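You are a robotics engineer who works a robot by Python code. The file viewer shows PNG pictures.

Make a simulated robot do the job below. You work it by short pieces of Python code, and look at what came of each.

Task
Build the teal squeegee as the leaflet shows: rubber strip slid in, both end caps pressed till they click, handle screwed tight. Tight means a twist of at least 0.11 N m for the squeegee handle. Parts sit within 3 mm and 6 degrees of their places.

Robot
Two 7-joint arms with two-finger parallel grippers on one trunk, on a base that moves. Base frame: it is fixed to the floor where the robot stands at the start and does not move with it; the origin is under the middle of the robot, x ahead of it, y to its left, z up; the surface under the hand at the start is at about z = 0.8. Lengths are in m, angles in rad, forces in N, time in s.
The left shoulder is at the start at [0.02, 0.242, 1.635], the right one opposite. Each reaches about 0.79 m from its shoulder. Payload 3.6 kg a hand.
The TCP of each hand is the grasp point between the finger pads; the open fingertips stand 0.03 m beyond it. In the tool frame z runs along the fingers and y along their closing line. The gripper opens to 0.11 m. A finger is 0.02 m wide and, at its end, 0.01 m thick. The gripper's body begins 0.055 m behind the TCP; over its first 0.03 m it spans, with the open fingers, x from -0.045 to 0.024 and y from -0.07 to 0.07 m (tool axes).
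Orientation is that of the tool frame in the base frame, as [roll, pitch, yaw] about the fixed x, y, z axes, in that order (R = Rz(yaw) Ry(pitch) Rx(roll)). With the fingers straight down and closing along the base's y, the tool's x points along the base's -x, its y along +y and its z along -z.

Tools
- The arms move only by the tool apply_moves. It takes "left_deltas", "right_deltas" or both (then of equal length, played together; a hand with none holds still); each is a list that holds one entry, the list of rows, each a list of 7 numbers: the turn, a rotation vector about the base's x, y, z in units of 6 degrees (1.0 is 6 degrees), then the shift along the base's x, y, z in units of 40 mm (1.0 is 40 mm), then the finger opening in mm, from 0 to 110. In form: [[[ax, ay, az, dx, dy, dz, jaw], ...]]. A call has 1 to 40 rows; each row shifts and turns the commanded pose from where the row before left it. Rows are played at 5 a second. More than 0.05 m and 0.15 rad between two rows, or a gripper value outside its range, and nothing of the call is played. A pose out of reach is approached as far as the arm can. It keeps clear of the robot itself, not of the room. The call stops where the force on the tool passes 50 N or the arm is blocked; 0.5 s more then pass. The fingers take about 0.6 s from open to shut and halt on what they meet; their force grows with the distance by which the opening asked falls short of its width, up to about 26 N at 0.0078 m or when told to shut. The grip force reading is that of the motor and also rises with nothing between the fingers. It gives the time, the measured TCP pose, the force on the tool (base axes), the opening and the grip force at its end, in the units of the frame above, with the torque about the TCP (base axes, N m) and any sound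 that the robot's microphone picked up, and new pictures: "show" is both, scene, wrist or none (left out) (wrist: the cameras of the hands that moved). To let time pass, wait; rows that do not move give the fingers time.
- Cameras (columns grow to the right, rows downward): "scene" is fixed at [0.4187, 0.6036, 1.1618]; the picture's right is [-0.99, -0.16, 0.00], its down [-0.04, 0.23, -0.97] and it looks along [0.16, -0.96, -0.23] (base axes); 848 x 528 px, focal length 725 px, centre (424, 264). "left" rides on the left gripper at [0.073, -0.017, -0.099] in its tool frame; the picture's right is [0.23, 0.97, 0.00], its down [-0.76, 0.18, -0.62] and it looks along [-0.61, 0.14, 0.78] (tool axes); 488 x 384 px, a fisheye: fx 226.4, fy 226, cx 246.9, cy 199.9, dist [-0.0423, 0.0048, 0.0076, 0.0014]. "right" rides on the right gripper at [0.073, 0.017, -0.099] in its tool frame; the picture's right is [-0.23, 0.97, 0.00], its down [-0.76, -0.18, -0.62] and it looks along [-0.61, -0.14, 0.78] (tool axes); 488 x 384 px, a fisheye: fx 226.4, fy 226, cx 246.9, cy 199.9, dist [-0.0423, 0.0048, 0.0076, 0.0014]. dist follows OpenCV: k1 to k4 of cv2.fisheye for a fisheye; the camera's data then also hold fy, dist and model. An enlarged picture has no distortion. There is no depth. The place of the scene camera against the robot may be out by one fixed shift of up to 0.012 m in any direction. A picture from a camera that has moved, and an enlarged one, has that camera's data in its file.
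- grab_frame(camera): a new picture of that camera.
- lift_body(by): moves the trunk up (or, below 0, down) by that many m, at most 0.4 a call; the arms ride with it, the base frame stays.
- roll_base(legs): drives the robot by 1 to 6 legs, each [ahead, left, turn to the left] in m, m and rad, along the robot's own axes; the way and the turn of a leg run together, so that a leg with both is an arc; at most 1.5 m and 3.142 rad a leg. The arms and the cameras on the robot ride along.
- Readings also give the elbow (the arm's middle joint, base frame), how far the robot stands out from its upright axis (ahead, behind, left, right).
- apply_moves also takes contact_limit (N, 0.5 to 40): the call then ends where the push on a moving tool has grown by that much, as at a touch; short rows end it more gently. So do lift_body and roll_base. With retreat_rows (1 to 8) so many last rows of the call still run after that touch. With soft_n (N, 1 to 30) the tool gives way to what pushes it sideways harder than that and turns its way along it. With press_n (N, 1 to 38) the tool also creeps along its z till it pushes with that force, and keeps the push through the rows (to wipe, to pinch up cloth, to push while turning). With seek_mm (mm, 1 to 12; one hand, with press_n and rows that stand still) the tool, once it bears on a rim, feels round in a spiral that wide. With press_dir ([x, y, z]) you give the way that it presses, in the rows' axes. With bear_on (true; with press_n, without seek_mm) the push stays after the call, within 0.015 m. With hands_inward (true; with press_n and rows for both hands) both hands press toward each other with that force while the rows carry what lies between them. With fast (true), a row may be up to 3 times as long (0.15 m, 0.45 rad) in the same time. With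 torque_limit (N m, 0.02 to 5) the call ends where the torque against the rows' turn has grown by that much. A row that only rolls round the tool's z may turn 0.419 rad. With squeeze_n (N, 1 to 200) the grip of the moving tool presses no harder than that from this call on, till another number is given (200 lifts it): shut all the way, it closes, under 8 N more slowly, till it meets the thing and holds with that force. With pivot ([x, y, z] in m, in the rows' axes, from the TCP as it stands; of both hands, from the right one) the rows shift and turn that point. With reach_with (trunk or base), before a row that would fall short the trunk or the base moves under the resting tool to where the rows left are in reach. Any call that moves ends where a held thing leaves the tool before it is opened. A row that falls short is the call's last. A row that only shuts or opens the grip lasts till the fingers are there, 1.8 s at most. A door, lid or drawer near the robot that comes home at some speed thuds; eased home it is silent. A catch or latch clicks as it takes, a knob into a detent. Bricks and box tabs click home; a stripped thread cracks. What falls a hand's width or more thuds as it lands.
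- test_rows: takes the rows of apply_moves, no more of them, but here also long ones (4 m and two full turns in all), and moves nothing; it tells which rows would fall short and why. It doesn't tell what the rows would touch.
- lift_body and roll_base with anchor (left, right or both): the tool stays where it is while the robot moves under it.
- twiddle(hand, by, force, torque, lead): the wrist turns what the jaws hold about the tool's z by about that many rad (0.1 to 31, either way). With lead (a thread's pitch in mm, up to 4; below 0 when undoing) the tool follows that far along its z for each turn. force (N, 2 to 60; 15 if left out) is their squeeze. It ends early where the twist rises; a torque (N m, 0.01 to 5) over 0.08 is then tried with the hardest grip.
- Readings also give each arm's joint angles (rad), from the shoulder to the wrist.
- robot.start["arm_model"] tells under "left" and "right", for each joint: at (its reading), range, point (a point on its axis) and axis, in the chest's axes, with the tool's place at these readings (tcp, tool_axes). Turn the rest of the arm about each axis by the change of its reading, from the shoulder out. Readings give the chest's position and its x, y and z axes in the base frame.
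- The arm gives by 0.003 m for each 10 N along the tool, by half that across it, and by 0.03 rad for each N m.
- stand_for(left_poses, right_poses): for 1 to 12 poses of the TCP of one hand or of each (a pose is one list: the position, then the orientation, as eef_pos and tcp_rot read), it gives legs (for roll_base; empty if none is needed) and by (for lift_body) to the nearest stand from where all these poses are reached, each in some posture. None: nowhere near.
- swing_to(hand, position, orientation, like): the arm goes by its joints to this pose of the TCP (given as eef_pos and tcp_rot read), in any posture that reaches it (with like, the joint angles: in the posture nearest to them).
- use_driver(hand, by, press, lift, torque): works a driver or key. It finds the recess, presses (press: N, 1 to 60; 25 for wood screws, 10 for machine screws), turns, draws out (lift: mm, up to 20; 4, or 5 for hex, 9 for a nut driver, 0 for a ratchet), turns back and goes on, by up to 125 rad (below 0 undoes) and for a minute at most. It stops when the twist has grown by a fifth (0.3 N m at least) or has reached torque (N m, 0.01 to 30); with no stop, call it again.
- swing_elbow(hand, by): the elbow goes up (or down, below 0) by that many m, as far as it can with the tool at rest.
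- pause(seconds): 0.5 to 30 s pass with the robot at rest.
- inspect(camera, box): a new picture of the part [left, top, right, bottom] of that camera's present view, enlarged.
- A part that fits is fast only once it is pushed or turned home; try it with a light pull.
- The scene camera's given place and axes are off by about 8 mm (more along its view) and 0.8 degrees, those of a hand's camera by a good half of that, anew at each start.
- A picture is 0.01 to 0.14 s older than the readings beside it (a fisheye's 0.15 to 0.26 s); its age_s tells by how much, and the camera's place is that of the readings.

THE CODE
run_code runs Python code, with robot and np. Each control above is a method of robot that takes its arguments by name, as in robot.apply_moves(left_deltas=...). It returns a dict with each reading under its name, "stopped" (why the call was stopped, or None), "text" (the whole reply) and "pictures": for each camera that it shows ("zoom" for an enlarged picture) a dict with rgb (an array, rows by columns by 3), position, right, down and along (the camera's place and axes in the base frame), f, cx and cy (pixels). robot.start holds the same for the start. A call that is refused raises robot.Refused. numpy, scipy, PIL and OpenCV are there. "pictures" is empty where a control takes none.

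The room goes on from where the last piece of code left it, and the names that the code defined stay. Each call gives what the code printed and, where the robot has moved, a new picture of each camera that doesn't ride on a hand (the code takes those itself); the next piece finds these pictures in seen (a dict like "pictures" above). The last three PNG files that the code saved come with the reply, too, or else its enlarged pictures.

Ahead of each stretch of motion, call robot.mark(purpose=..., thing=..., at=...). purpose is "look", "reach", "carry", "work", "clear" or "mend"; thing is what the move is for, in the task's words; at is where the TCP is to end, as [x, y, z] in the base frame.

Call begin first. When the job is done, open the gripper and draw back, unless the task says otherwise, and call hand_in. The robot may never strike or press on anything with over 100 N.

Request:
begin()

```text
The code runs in /workdir/runs/start0.
clock: 0.0
left_eef_pos: [0.3374, 0.0845, 1.1171]
left_tcp_rot: [-3.14, 0.0, -3.141]
left_ft_force: [-0.6, -0.1, -0.1]
left_torque: [0.01, 0.0, -0.02]
left_opening: 0.11
left_grasp_force: 0.1
left_joint angles: [0.108, -0.051, -0.459, 1.475, 0.635, -1.944, 1.094]
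left_elbow: [0.0786, 0.2128, 1.3299]
right_eef_pos: [0.3732, -0.2788, 1.1146]
right_tcp_rot: [-3.14, 0.001, 3.141]
right_ft_force: [-0.2, 0.1, -1.1]
right_torque: [-0.01, -0.03, 0.02]
right_opening: 0.1099
right_grasp_force: 0.0
right_joint angles: [0.117, 0.084, 0.016, 1.466, 0.707, -1.93, 0.602]
right_elbow: [0.086, -0.2689, 1.3284]
trunk travel left (down, up): [-0.748, 0.015]
robot x, y, heading: [-0.0014, 0.004, -0.001]
stands out: [0.431, 0.27, 0.3, 0.348]
chest position: [0.0003, 0.0008, 1.6348]
chest axes: [[1.0, 0.0, 0.0001], [0.0, 1.0, 0.0001], [-0.0001, -0.0001, 1.0]]
at 0 s; pictures: scene
```

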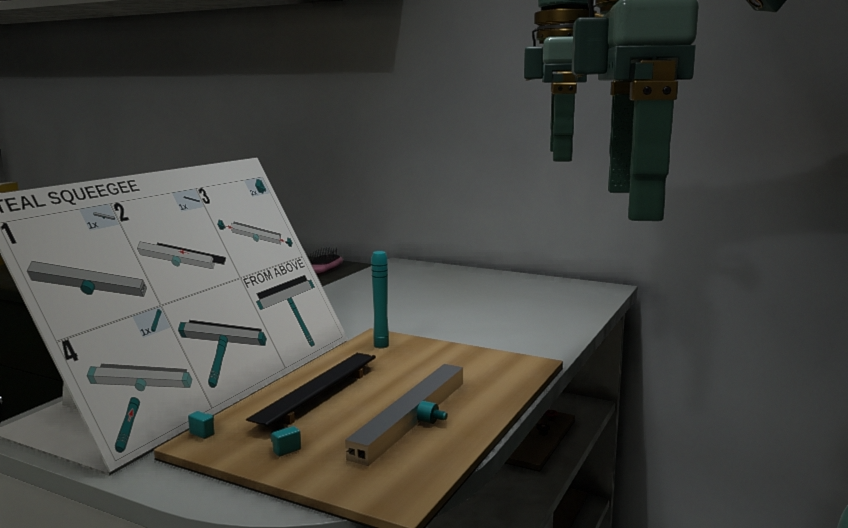

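```python
from PIL import Image
import json
print(robot.start.keys())
print(robot.start['arm_model'])
def sv(p,name,scale=1):
    im=Image.fromarray(np.array(p['rgb']).astype('uint8'))
    if scale!=1: im=im.resize((int(im.width*scale),int(im.height*scale)),Image.LANCZOS)
    im.save(name)
def meta(p): return {k:v for k,v in p.items() if k!='rgb'}
r=robot.inspect(camera='scene',box=[0,140,360,480]); sv(r['pictures']['zoom'],'a.png'); print(meta(r['pictures']['zoom']), r['pictures']['zoom']['rgb'].shape)
L0=robot.grab_frame(camera='left')['pictures']['left']; sv(L0,'l.png',2); print(meta(L0))
R0=robot.grab_frame(camera='right')['pictures']['right']; sv(R0,'r.png',2); print(meta(R0))
S0=robot.start['pictures']['scene']; print(meta(S0))
```

```text
dict_keys(['stopped', 'text', 'clock', 'left_eef_pos', 'left_tcp_rot', 'left_ft_force', 'left_torque', 'left_opening', 'left_grasp_force', 'left_joint angles', 'left_elbow', 'right_eef_pos', 'right_tcp_rot', 'right_ft_force', 'right_torque', 'right_opening', 'right_grasp_force', 'right_joint angles', 'right_elbow', 'trunk travel left (down, up)', 'robot x, y, heading', 'stands out', 'chest position', 'chest axes', 'pictures', 'arm_model'])
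{'left': {'at': [0.10734, -0.05061, -0.45972, 1.4748, 0.63513, -1.94377, 1.09467], 'range': [[-1.15192, 2.96706], [-0.40143, 2.56563], [-2.56563, 2.56563], [0.03491, 2.51327], [-2.86234, 2.86234], [-2.86234, 2.86234], [-3.00197, 3.00197]], 'point': [[0.0196, 0.1738, 0.0002], [0.0196, 0.2418, 0.0002], [0.0296, 0.2371, -0.0927], [0.079, 0.2131, -0.3061], [0.1621, 0.1718, -0.3331], [0.3373, 0.0845, -0.3286], [0.3373, 0.0845, -0.3836]], 'axis': [[0.0, -1.0, 0.0001], [0.9942, 0.0, 0.1075], [-0.1073, 0.0506, 0.9929], [-0.4459, -0.8951, -0.0026], [-0.8948, 0.4459, -0.023], [-0.7696, -0.3969, 0.5003], [0.0001, 0.0, 1.0]], 'slides': [False, False, False, False, False, False, False], 'tcp': [0.3373, 0.0845, -0.5186], 'tool_axes': [[-1.0, 0.0, 0.0001], [0.0001, 1.0, 0.0], [-0.0001, 0.0, -1.0]]}, 'right': {'at': [0.11729, 0.08412, 0.01588, 1.46573, 0.70773, -1.93121, 0.60144], 'range': [[-1.15192, 2.96706], [-0.40143, 2.56563], [-2.56563, 2.56563], [0.03491, 2.51327], [-2.86234, 2.86234], [-2.86234, 2.86234], [-3.00197, 3.00197]], 'point': [[0.0196, -0.1736, 0.0003], [0.0196, -0.2416, 0.0003], [0.0305, -0.2495, -0.0924], [0.085, -0.2683, -0.305], [0.1775, -0.2729, -0.3328], [0.3732, -0.2777, -0.33], [0.3732, -0.2777, -0.385]], 'axis': [[0.0, -1.0, 0.0001], [-0.9931, 0.0, -0.1173], [0.1168, -0.0841, -0.9896], [-0.0256, -0.9963, 0.0816], [0.9996, -0.0246, 0.0141], [0.4899, -0.714, -0.5003], [-0.0001, 0.0, -1.0]], 'slides': [False, False, False, False, False, False, False], 'tcp': [0.3732, -0.2777, -0.52], 'tool_axes': [[-1.0, 0.0001, 0.0001], [0.0001, 1.0, 0.0], [-0.0001, 0.0, -1.0]]}}
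{'position': array([0.4187, 0.6036, 1.1618]), 'right': array([-0.987 , -0.1605,  0.    ]), 'down': array([-0.0372,  0.2288, -0.9728]), 'along': array([ 0.1561, -0.9602, -0.2318]), 'f': 1126.4, 'cx': 658.4, 'cy': 192.6, 'age_s': 0.111} (528, 848, 3)
{'position': array([0.2651, 0.0674, 1.214 ]), 'right': array([-2.282e-01,  9.737e-01,  4.000e-04]), 'down': array([0.7618, 0.1783, 0.6228]), 'along': array([ 0.6064,  0.1425, -0.7823]), 'f': 226.4, 'cx': 246.9, 'cy': 199.9, 'fy': 226.0, 'dist': array([-0.0423,  0.0048,  0.0076,  0.0014]), 'model': 'fisheye', 'age_s': 0.22}
{'position': array([ 0.3007, -0.2619,  1.2145]), 'right': array([2.289e-01, 9.734e-01, 2.000e-04]), 'down': array([ 0.762 , -0.1793,  0.6224]), 'along': array([ 0.6059, -0.1423, -0.7828]), 'f': 226.4, 'cx': 246.9, 'cy': 199.9, 'fy': 226.0, 'dist': array([-0.0423,  0.0048,  0.0076,  0.0014]), 'model': 'fisheye', 'age_s': 0.237}
{'position': array([0.4187, 0.6036, 1.1618]), 'right': array([-0.987 , -0.1605,  0.    ]), 'down': array([-0.0372,  0.2288, -0.9728]), 'along': array([ 0.1561, -0.9602, -0.2318]), 'f': 725.3, 'cx': 424.0, 'cy': 264.0, 'age_s': 0.111}
at 0 s; pictures: a.png, l.png, r.png
```

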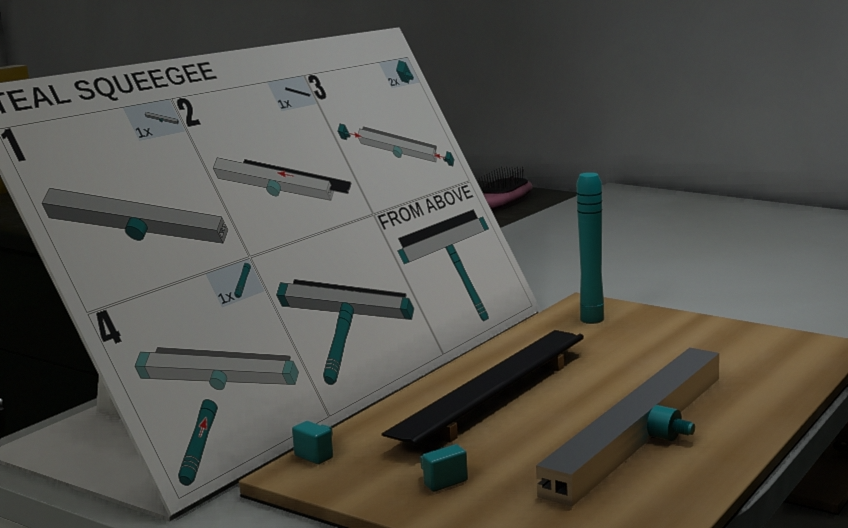

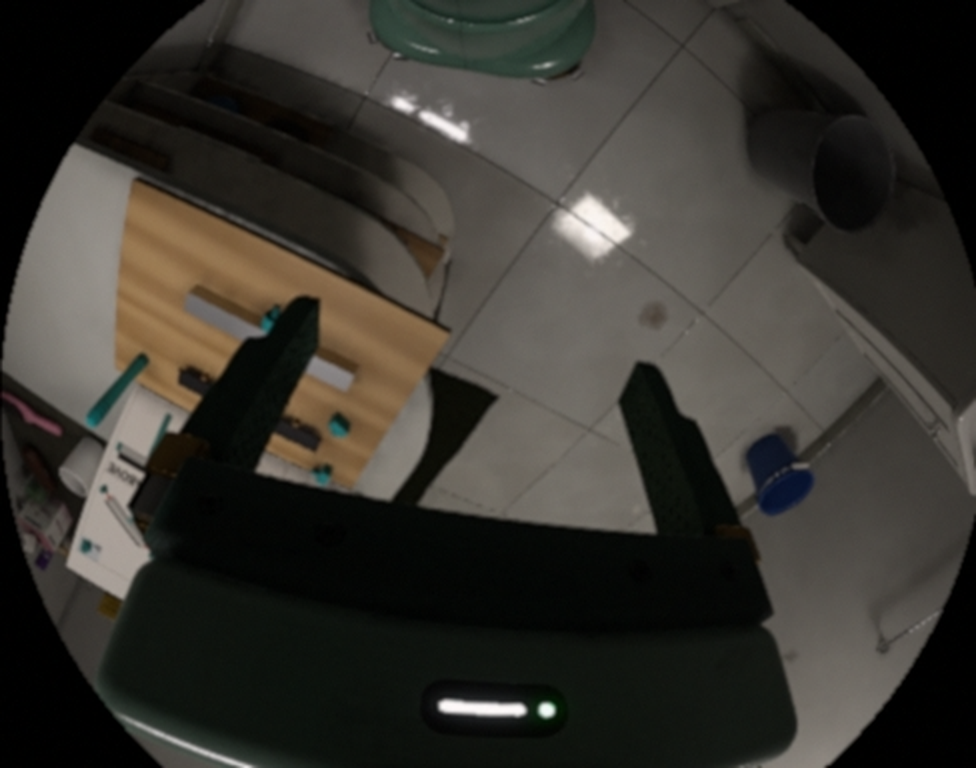

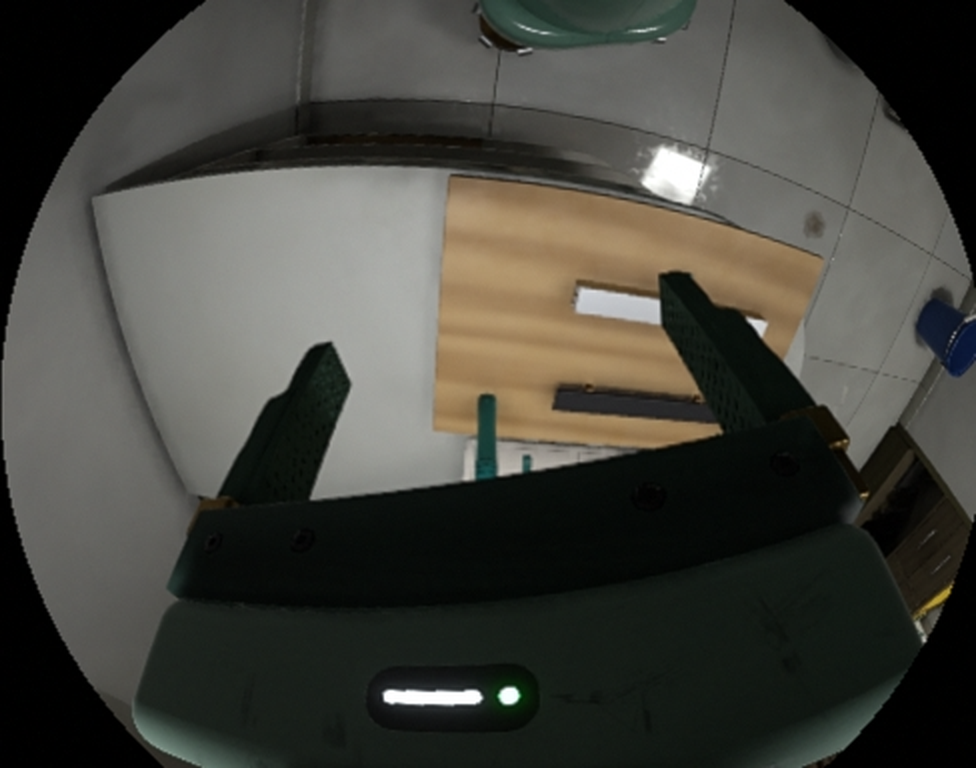

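```python
def zoom(cam,box,name,gain=1.0,gamma=1.0):
    r=robot.inspect(camera=cam,box=box); p=r['pictures']['zoom']
    a=np.array(p['rgb']).astype(float)/255
    a=np.clip(a*gain,0,1)**gamma
    Image.fromarray((a*255).astype('uint8')).save(name)
    return p
z=zoom('scene',[10,200,170,310],'a.png',1.6)
z=zoom('scene',[120,175,310,295],'b.png',1.6)
z=zoom('scene',[60,260,330,460],'c.png',1.6)
```

```text
at 0 s; pictures: a.png, b.png, c.png
```

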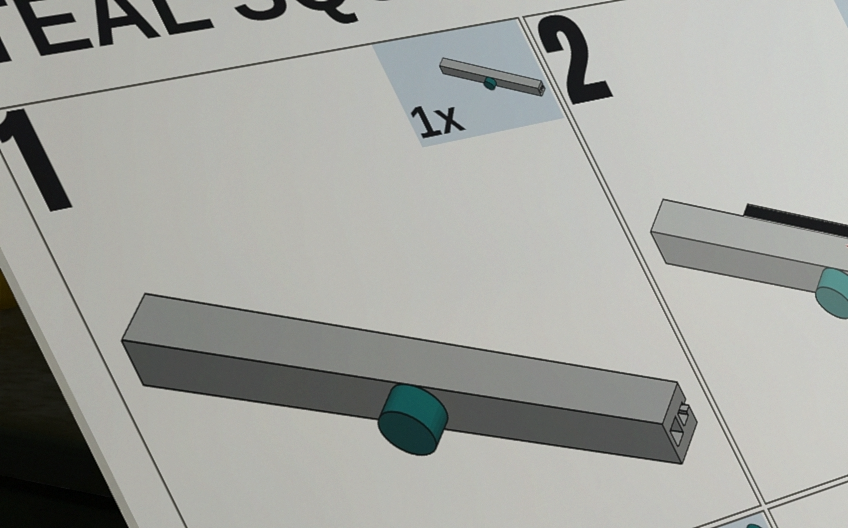

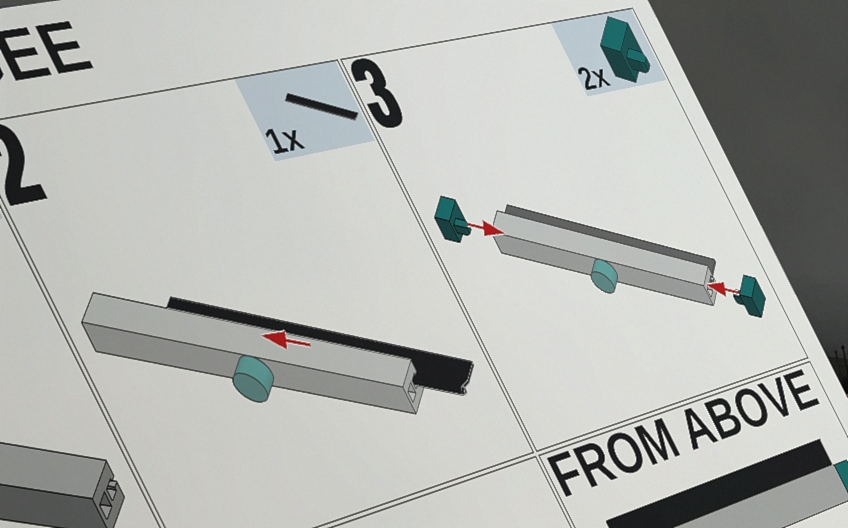

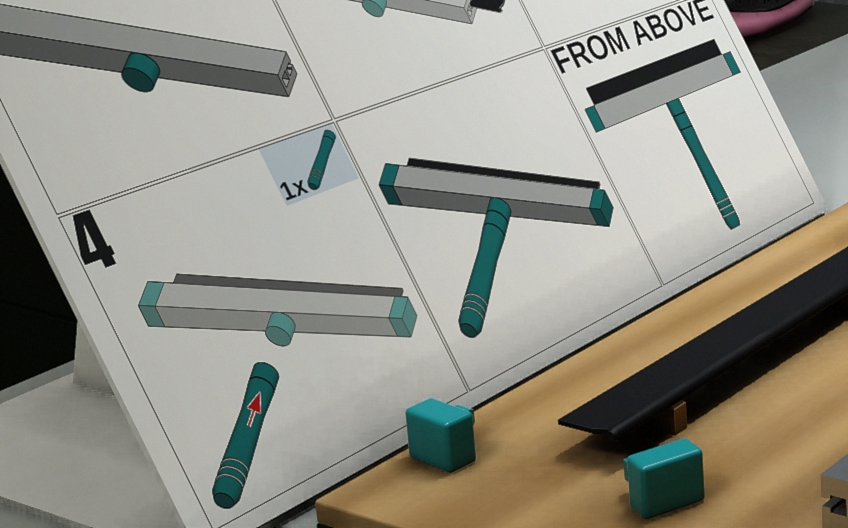

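```python
Z1=zoom('scene',[325,390,465,477],'a.png',1.8,0.8)
Z2=zoom('scene',[175,385,315,472],'b.png',1.8,0.7)
Z3=zoom('scene',[335,320,475,407],'c.png',1.8,0.7)
```

```text
at 0 s; pictures: a.png, b.png, c.png
```

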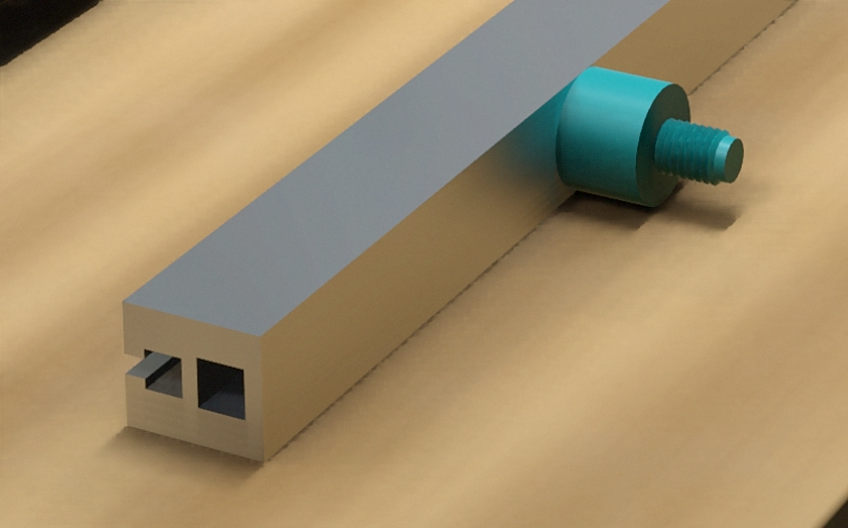

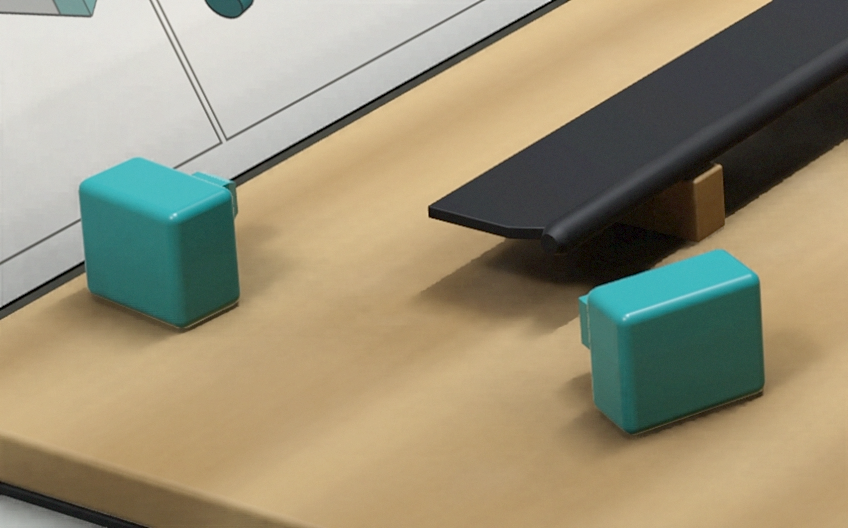

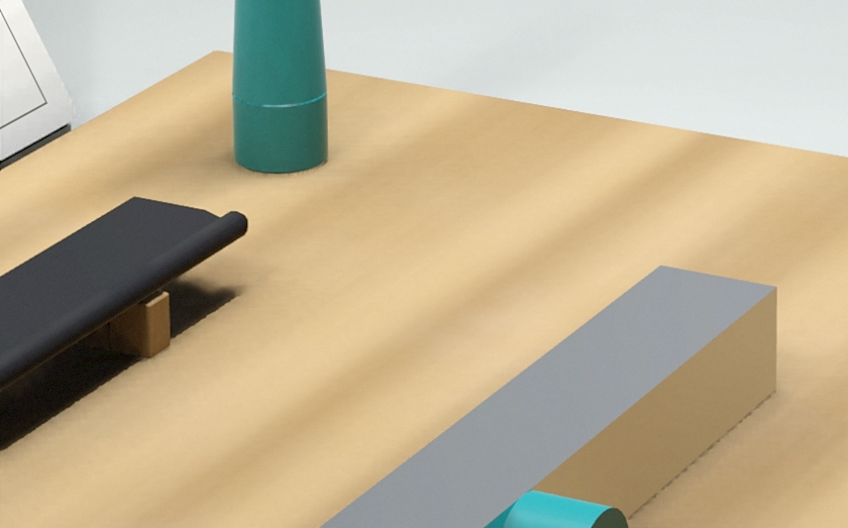

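```python
ZL1=zoom('left',[80,130,200,250],'a.png',1.5,0.8); print(meta(ZL1),ZL1['rgb'].shape)
ZR1=zoom('right',[265,110,405,230],'b.png',1.3,0.8); print(meta(ZR1),ZR1['rgb'].shape)
ZR2=zoom('right',[205,170,305,250],'c.png',1.3,0.8); print(meta(ZR2),ZR2['rgb'].shape)
```

```text
{'position': array([0.2651, 0.0674, 1.214 ]), 'right': array([-2.282e-01,  9.737e-01,  4.000e-04]), 'down': array([0.7618, 0.1783, 0.6228]), 'along': array([ 0.6064,  0.1425, -0.7823]), 'f': 629.9, 'cx': 620.7, 'cy': 283.0, 'age_s': 0.22} (488, 488, 3)
{'position': array([ 0.3007, -0.2619,  1.2145]), 'right': array([2.289e-01, 9.734e-01, 2.000e-04]), 'down': array([ 0.762 , -0.1793,  0.6224]), 'along': array([ 0.6059, -0.1423, -0.7828]), 'f': 569.6, 'cx': -46.1, 'cy': 348.5, 'age_s': 0.237} (488, 488, 3)
{'position': array([ 0.3007, -0.2619,  1.2145]), 'right': array([2.289e-01, 9.734e-01, 2.000e-04]), 'down': array([ 0.762 , -0.1793,  0.6224]), 'along': array([ 0.6059, -0.1423, -0.7828]), 'f': 1063.3, 'cx': 202.8, 'cy': 193.4, 'age_s': 0.237} (488, 488, 3)
at 0 s; pictures: a.png, b.png, c.png
```

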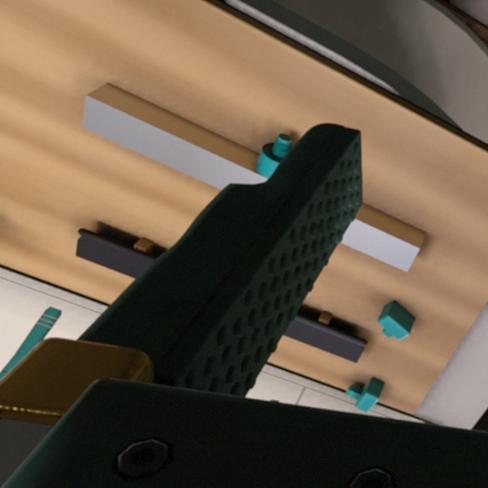

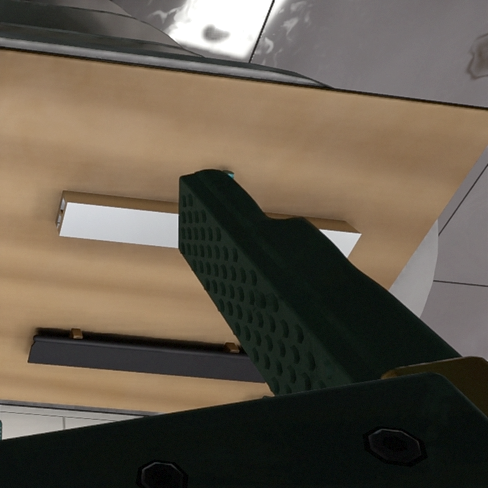

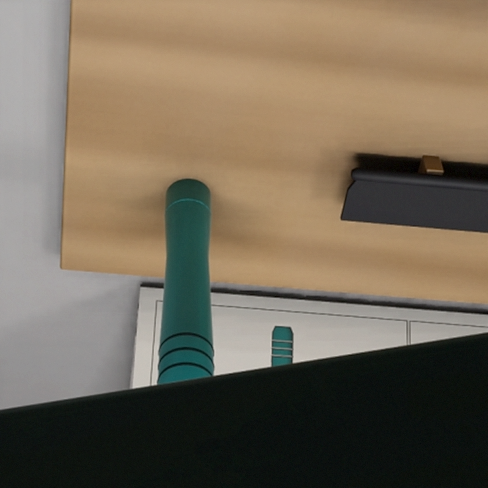

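```python
import cv2
from scipy.spatial.transform import Rotation as Rot
from scipy.optimize import least_squares
np.set_printoptions(precision=4,suppress=True)
def camR(p):
    R=np.array([p['right'],p['down'],p['along']],float).T
    u,s,vt=np.linalg.svd(R); return u@vt
def ray(p,u,v):
    if p.get('model')=='fisheye':
        K=np.array([[p['f'],0,p['cx']],[0,p['fy'],p['cy']],[0,0,1]])
        q=cv2.fisheye.undistortPoints(np.array([[[u,v]]],float),K,np.array(p['dist']))[0,0]
    else: q=[(u-p['cx'])/p['f'],(v-p['cy'])/p['f']]
    d=camR(p)@np.array([q[0],q[1],1.]); return np.array(p['position'],float),d/np.linalg.norm(d)
def proj(p,X):
    c=camR(p).T@(np.array(X,float)-p['position'])
    if p.get('model')=='fisheye':
        r=np.hypot(c[0],c[1]); th=np.arctan2(r,c[2]); k=p['dist']
        td=th*(1+k[0]*th**2+k[1]*th**4+k[2]*th**6+k[3]*th**8)
        return np.array([p['cx']+p['f']*td*c[0]/r,p['cy']+p['fy']*td*c[1]/r])
    return np.array([p['cx']+p['f']*c[0]/c[2],p['cy']+p['f']*c[1]/c[2]])
def onz(p,u,v,z):
    o,d=ray(p,u,v); return o+d*(z-o[2])/d[2]
def tri(obs):
    A=np.zeros((3,3));b=np.zeros(3);rs=[ray(*o) for o in obs]
    for o,d in rs:
        M=np.eye(3)-np.outer(d,d);A+=M;b+=M@o
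    X=np.linalg.solve(A,b)
    return X,[round(1000*np.linalg.norm(np.cross(X-o,d)),1) for o,d in rs]
print('ch top +y,+x',tri([(Z1,123,301),(ZL1,408,271)]))
print('ch top +y,-x',tri([(Z1,261,336),(ZL1,421,249),(ZR1,361,234)]))
print('ch top -y,+x',tri([(Z3,660,265),(ZL1,83,127),(ZR1,59,235)]))
print('ch top -y,-x',tri([(Z3,777,287),(ZL1,86,96),(ZR1,68,202)]))
print('ch bot -y,-x',tri([(Z3,776,390),(ZL1,107,83),(ZR1,64,190)]))
print('ch bot +y,-x',tri([(Z1,264,462),(ZL1,427,232)]))
print('strip -y',tri([(Z3,135,197),(ZL1,76,256),(ZR1,27,362)]))
print('strip +y',tri([(Z2,429,206),(ZL1,357,362)]))
ZL2=zoom('left',[148,200,188,248],'a.png',1.5,0.8); print(meta(ZL2))
ZR3=zoom('right',[275,130,315,170],'b.png',1.3,0.8); print(meta(ZR3))
Z4=zoom('scene',[290,245,470,357],'c.png',1.8,0.7)
```

```text
ch top +y,+x (array([ 0.5962, -0.0262,  0.8271]), [np.float64(4.1), np.float64(4.1)])
ch top +y,-x (array([ 0.5671, -0.0133,  0.8303]), [np.float64(6.5), np.float64(2.8), np.float64(5.1)])
ch top -y,+x (array([ 0.5199, -0.2325,  0.8297]), [np.float64(10.7), np.float64(3.5), np.float64(7.8)])
ch top -y,-x (array([ 0.495 , -0.2232,  0.8309]), [np.float64(10.4), np.float64(2.9), np.float64(8.2)])
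ch bot -y,-x (array([ 0.495 , -0.2232,  0.8093]), [np.float64(10.2), np.float64(3.1), np.float64(8.1)])
ch bot +y,-x (array([ 0.5712, -0.0177,  0.8057]), [np.float64(3.9), np.float64(3.9)])
strip -y (array([ 0.6433, -0.2749,  0.8212]), [np.float64(9.1), np.float64(3.6), np.float64(6.3)])
strip +y (array([ 0.7182, -0.0702,  0.8189]), [np.float64(3.9), np.float64(3.9)])
{'position': array([0.2651, 0.0674, 1.214 ]), 'right': array([-0.2282,  0.9737,  0.0004]), 'down': array([0.7618, 0.1783, 0.6228]), 'along': array([ 0.6064,  0.1425, -0.7823]), 'f': 1820.5, 'cx': 923.8, 'cy': 30.4, 'age_s': 0.22}
{'position': array([ 0.3007, -0.2619,  1.2145]), 'right': array([0.2289, 0.9734, 0.0002]), 'down': array([ 0.762 , -0.1793,  0.6224]), 'along': array([ 0.6059, -0.1423, -0.7828]), 'f': 1820.5, 'cx': -165.3, 'cy': 668.6, 'age_s': 0.237}
at 0 s; pictures: a.png, b.png, c.png
```

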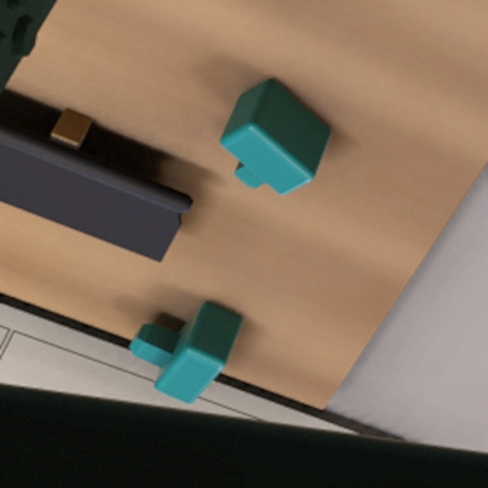

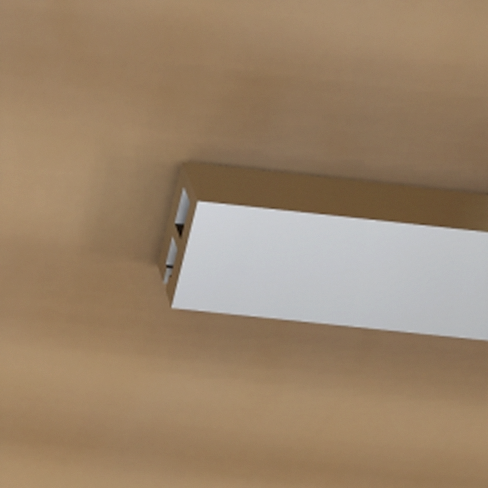

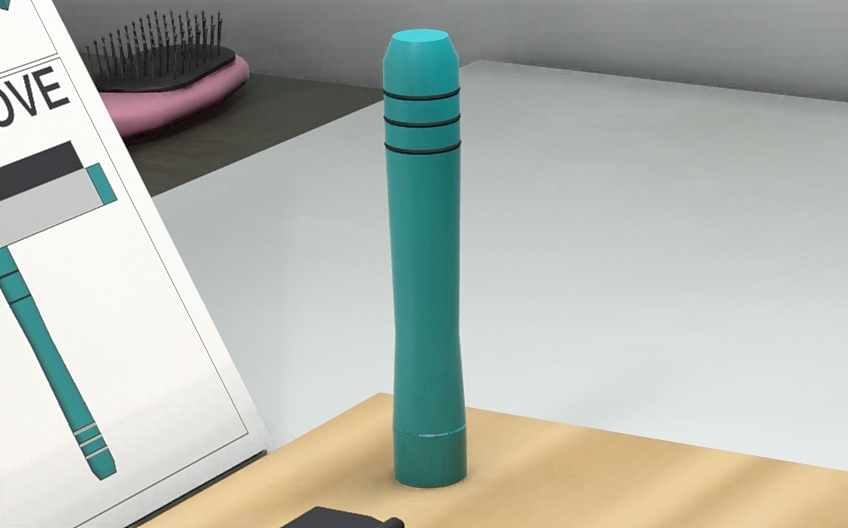

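```python
for k,v in robot.start.items():
    if k not in('pictures','arm_model','text'): print(k,v)
print(robot.start['pictures'].keys())
r=robot.grab_frame(camera='left'); print(r.keys()); print(r['text'])
import inspect as _i
print([m for m in dir(robot) if not m.startswith('_')])
Z5=zoom('scene',[180,400,244,440],'a.png',1.8,0.7)
Z6=zoom('scene',[240,410,320,460],'b.png',2.2,0.6)
Z7=zoom('scene',[235,172,283,202],'c.png',1.8,0.7)
```

```text
stopped None
clock 0.0
left_eef_pos [0.3374, 0.0845, 1.1171]
left_tcp_rot [-3.14, 0.0, -3.141]
left_ft_force [-0.6, -0.1, -0.1]
left_torque [0.01, 0.0, -0.02]
left_opening 0.11
left_grasp_force 0.1
left_joint angles [0.108, -0.051, -0.459, 1.475, 0.635, -1.944, 1.094]
left_elbow [0.0786, 0.2128, 1.3299]
right_eef_pos [0.3732, -0.2788, 1.1146]
right_tcp_rot [-3.14, 0.001, 3.141]
right_ft_force [-0.2, 0.1, -1.1]
right_torque [-0.01, -0.03, 0.02]
right_opening 0.1099
right_grasp_force 0.0
right_joint angles [0.117, 0.084, 0.016, 1.466, 0.707, -1.93, 0.602]
right_elbow [0.086, -0.2689, 1.3284]
trunk travel left (down, up) [-0.748, 0.015]
robot x, y, heading [-0.0014, 0.004, -0.001]
stands out [0.431, 0.27, 0.3, 0.348]
chest position [0.0003, 0.0008, 1.6348]
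chest axes [[1.0, 0.0, 0.0001], [0.0, 1.0, 0.0001], [-0.0001, -0.0001, 1.0]]
dict_keys(['scene', 'right', 'left'])
dict_keys(['stopped', 'text', 'taken', 'pictures'])
taken
['Refused', 'start']
at 0 s; pictures: a.png, b.png, c.png
```

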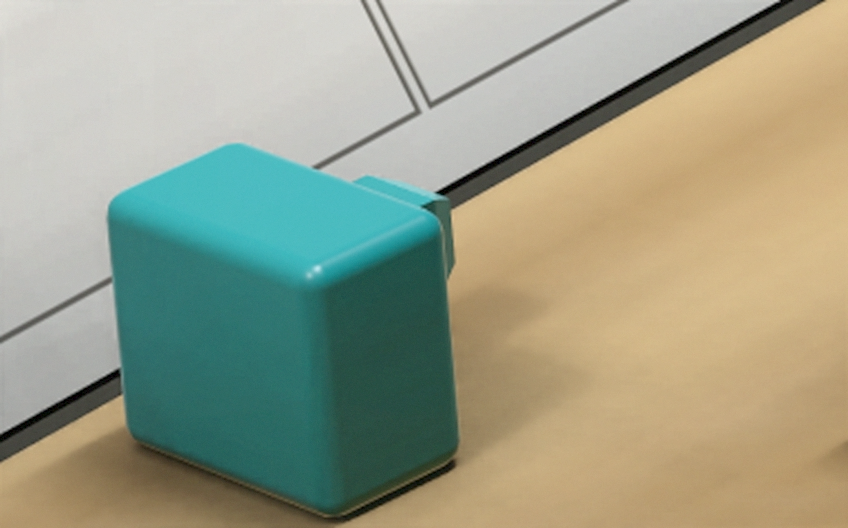

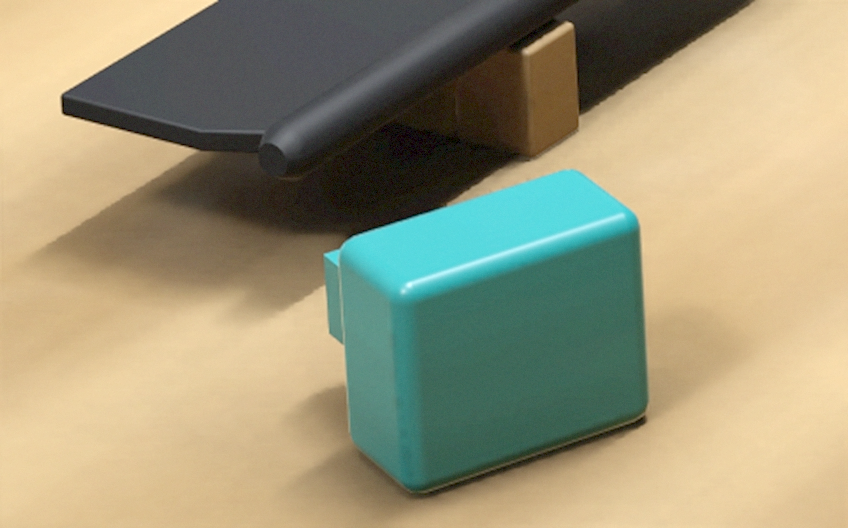

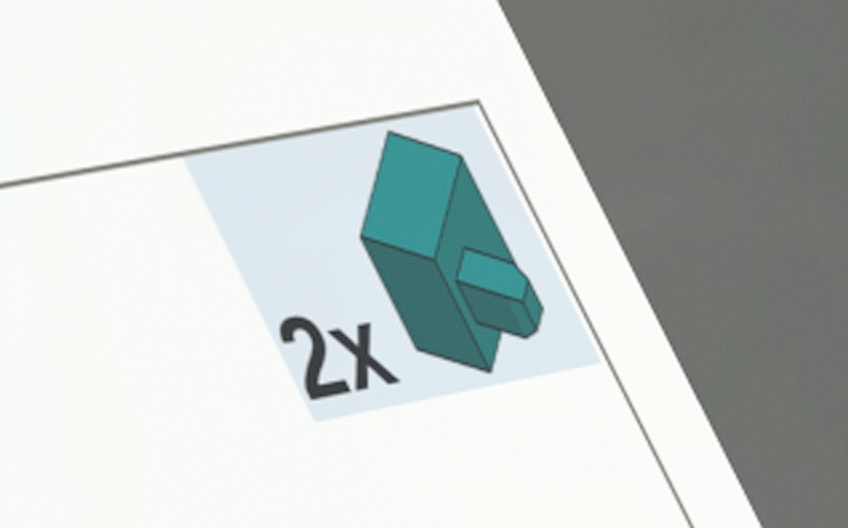

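```python
ZS_f=zoom('scene',[520,100,720,230],'a.png',2.5,0.7)
def zoom2(cam,boxes,name,gain=1.0,gamma=1.0,scale=1):
    ps=[];ims=[]
    for b in boxes:
        p=robot.inspect(camera=cam,box=b)['pictures']['zoom'];ps.append(p)
        a=np.clip(np.array(p['rgb']).astype(float)/255*gain,0,1)**gamma
        ims.append((a*255).astype('uint8'))
    im=Image.fromarray(np.hstack(ims))
    if scale!=1: im=im.resize((im.width*scale,im.height*scale),Image.BICUBIC)
    im.save(name);return ps
ZLf=zoom2('left',[[115,140,175,200],[300,170,360,230]],'b.png',2.5,0.6)
ZRf=zoom2('right',[[125,160,185,220],[320,125,380,185]],'c.png',2.0,0.6)
```

```text
at 0 s; pictures: a.png, b.png, c.png
```

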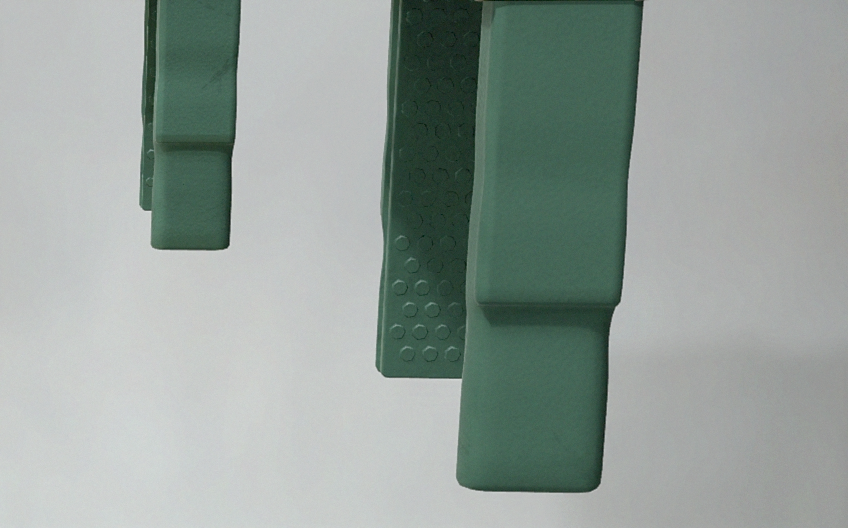

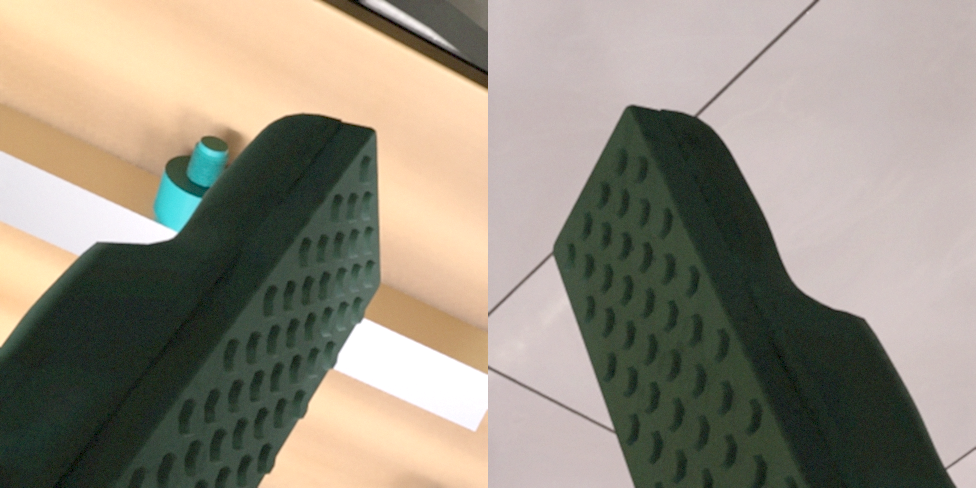

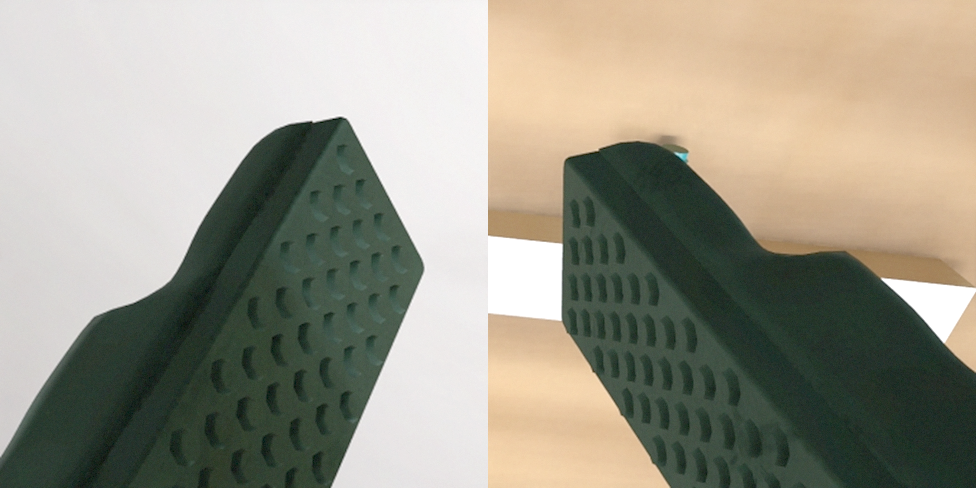

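```python
def bx(u,v,h,asp=1.0): return [int(round(u-h*asp)),int(round(v-h)),int(round(u+h*asp)),int(round(v+h))]
def zoomg(cam,boxes,name,gain=1.0,gamma=1.0,cols=2):
    ps=[];ims=[]
    for b in boxes:
        p=robot.inspect(camera=cam,box=b)['pictures']['zoom'];ps.append(p)
        a=np.clip(np.array(p['rgb']).astype(float)/255*gain,0,1)**gamma
        ims.append((a*255).astype('uint8'))
    while len(ims)%cols: ims.append(np.zeros_like(ims[0]))
    Image.fromarray(np.vstack([np.hstack(ims[i:i+cols]) for i in range(0,len(ims),cols)])).save(name);return ps
ZSb=zoomg('scene',[bx(562,364,44,1.6),bx(140,455,44,1.6),bx(630,290,44,1.6),bx(260,165,44,1.6)],'a.png',1.8,0.7)
ZLb=zoomg('left',[bx(70,92,15),bx(220,165,30),bx(62,190,20),bx(40,280,15)],'b.png',1.4,0.7)
ZRb=zoomg('right',[bx(226,90,25),bx(408,130,20),bx(50,100,14),bx(285,200,20)],'c.png',1.3,0.7)
```

```text
at 0 s; pictures: a.png, b.png, c.png
```

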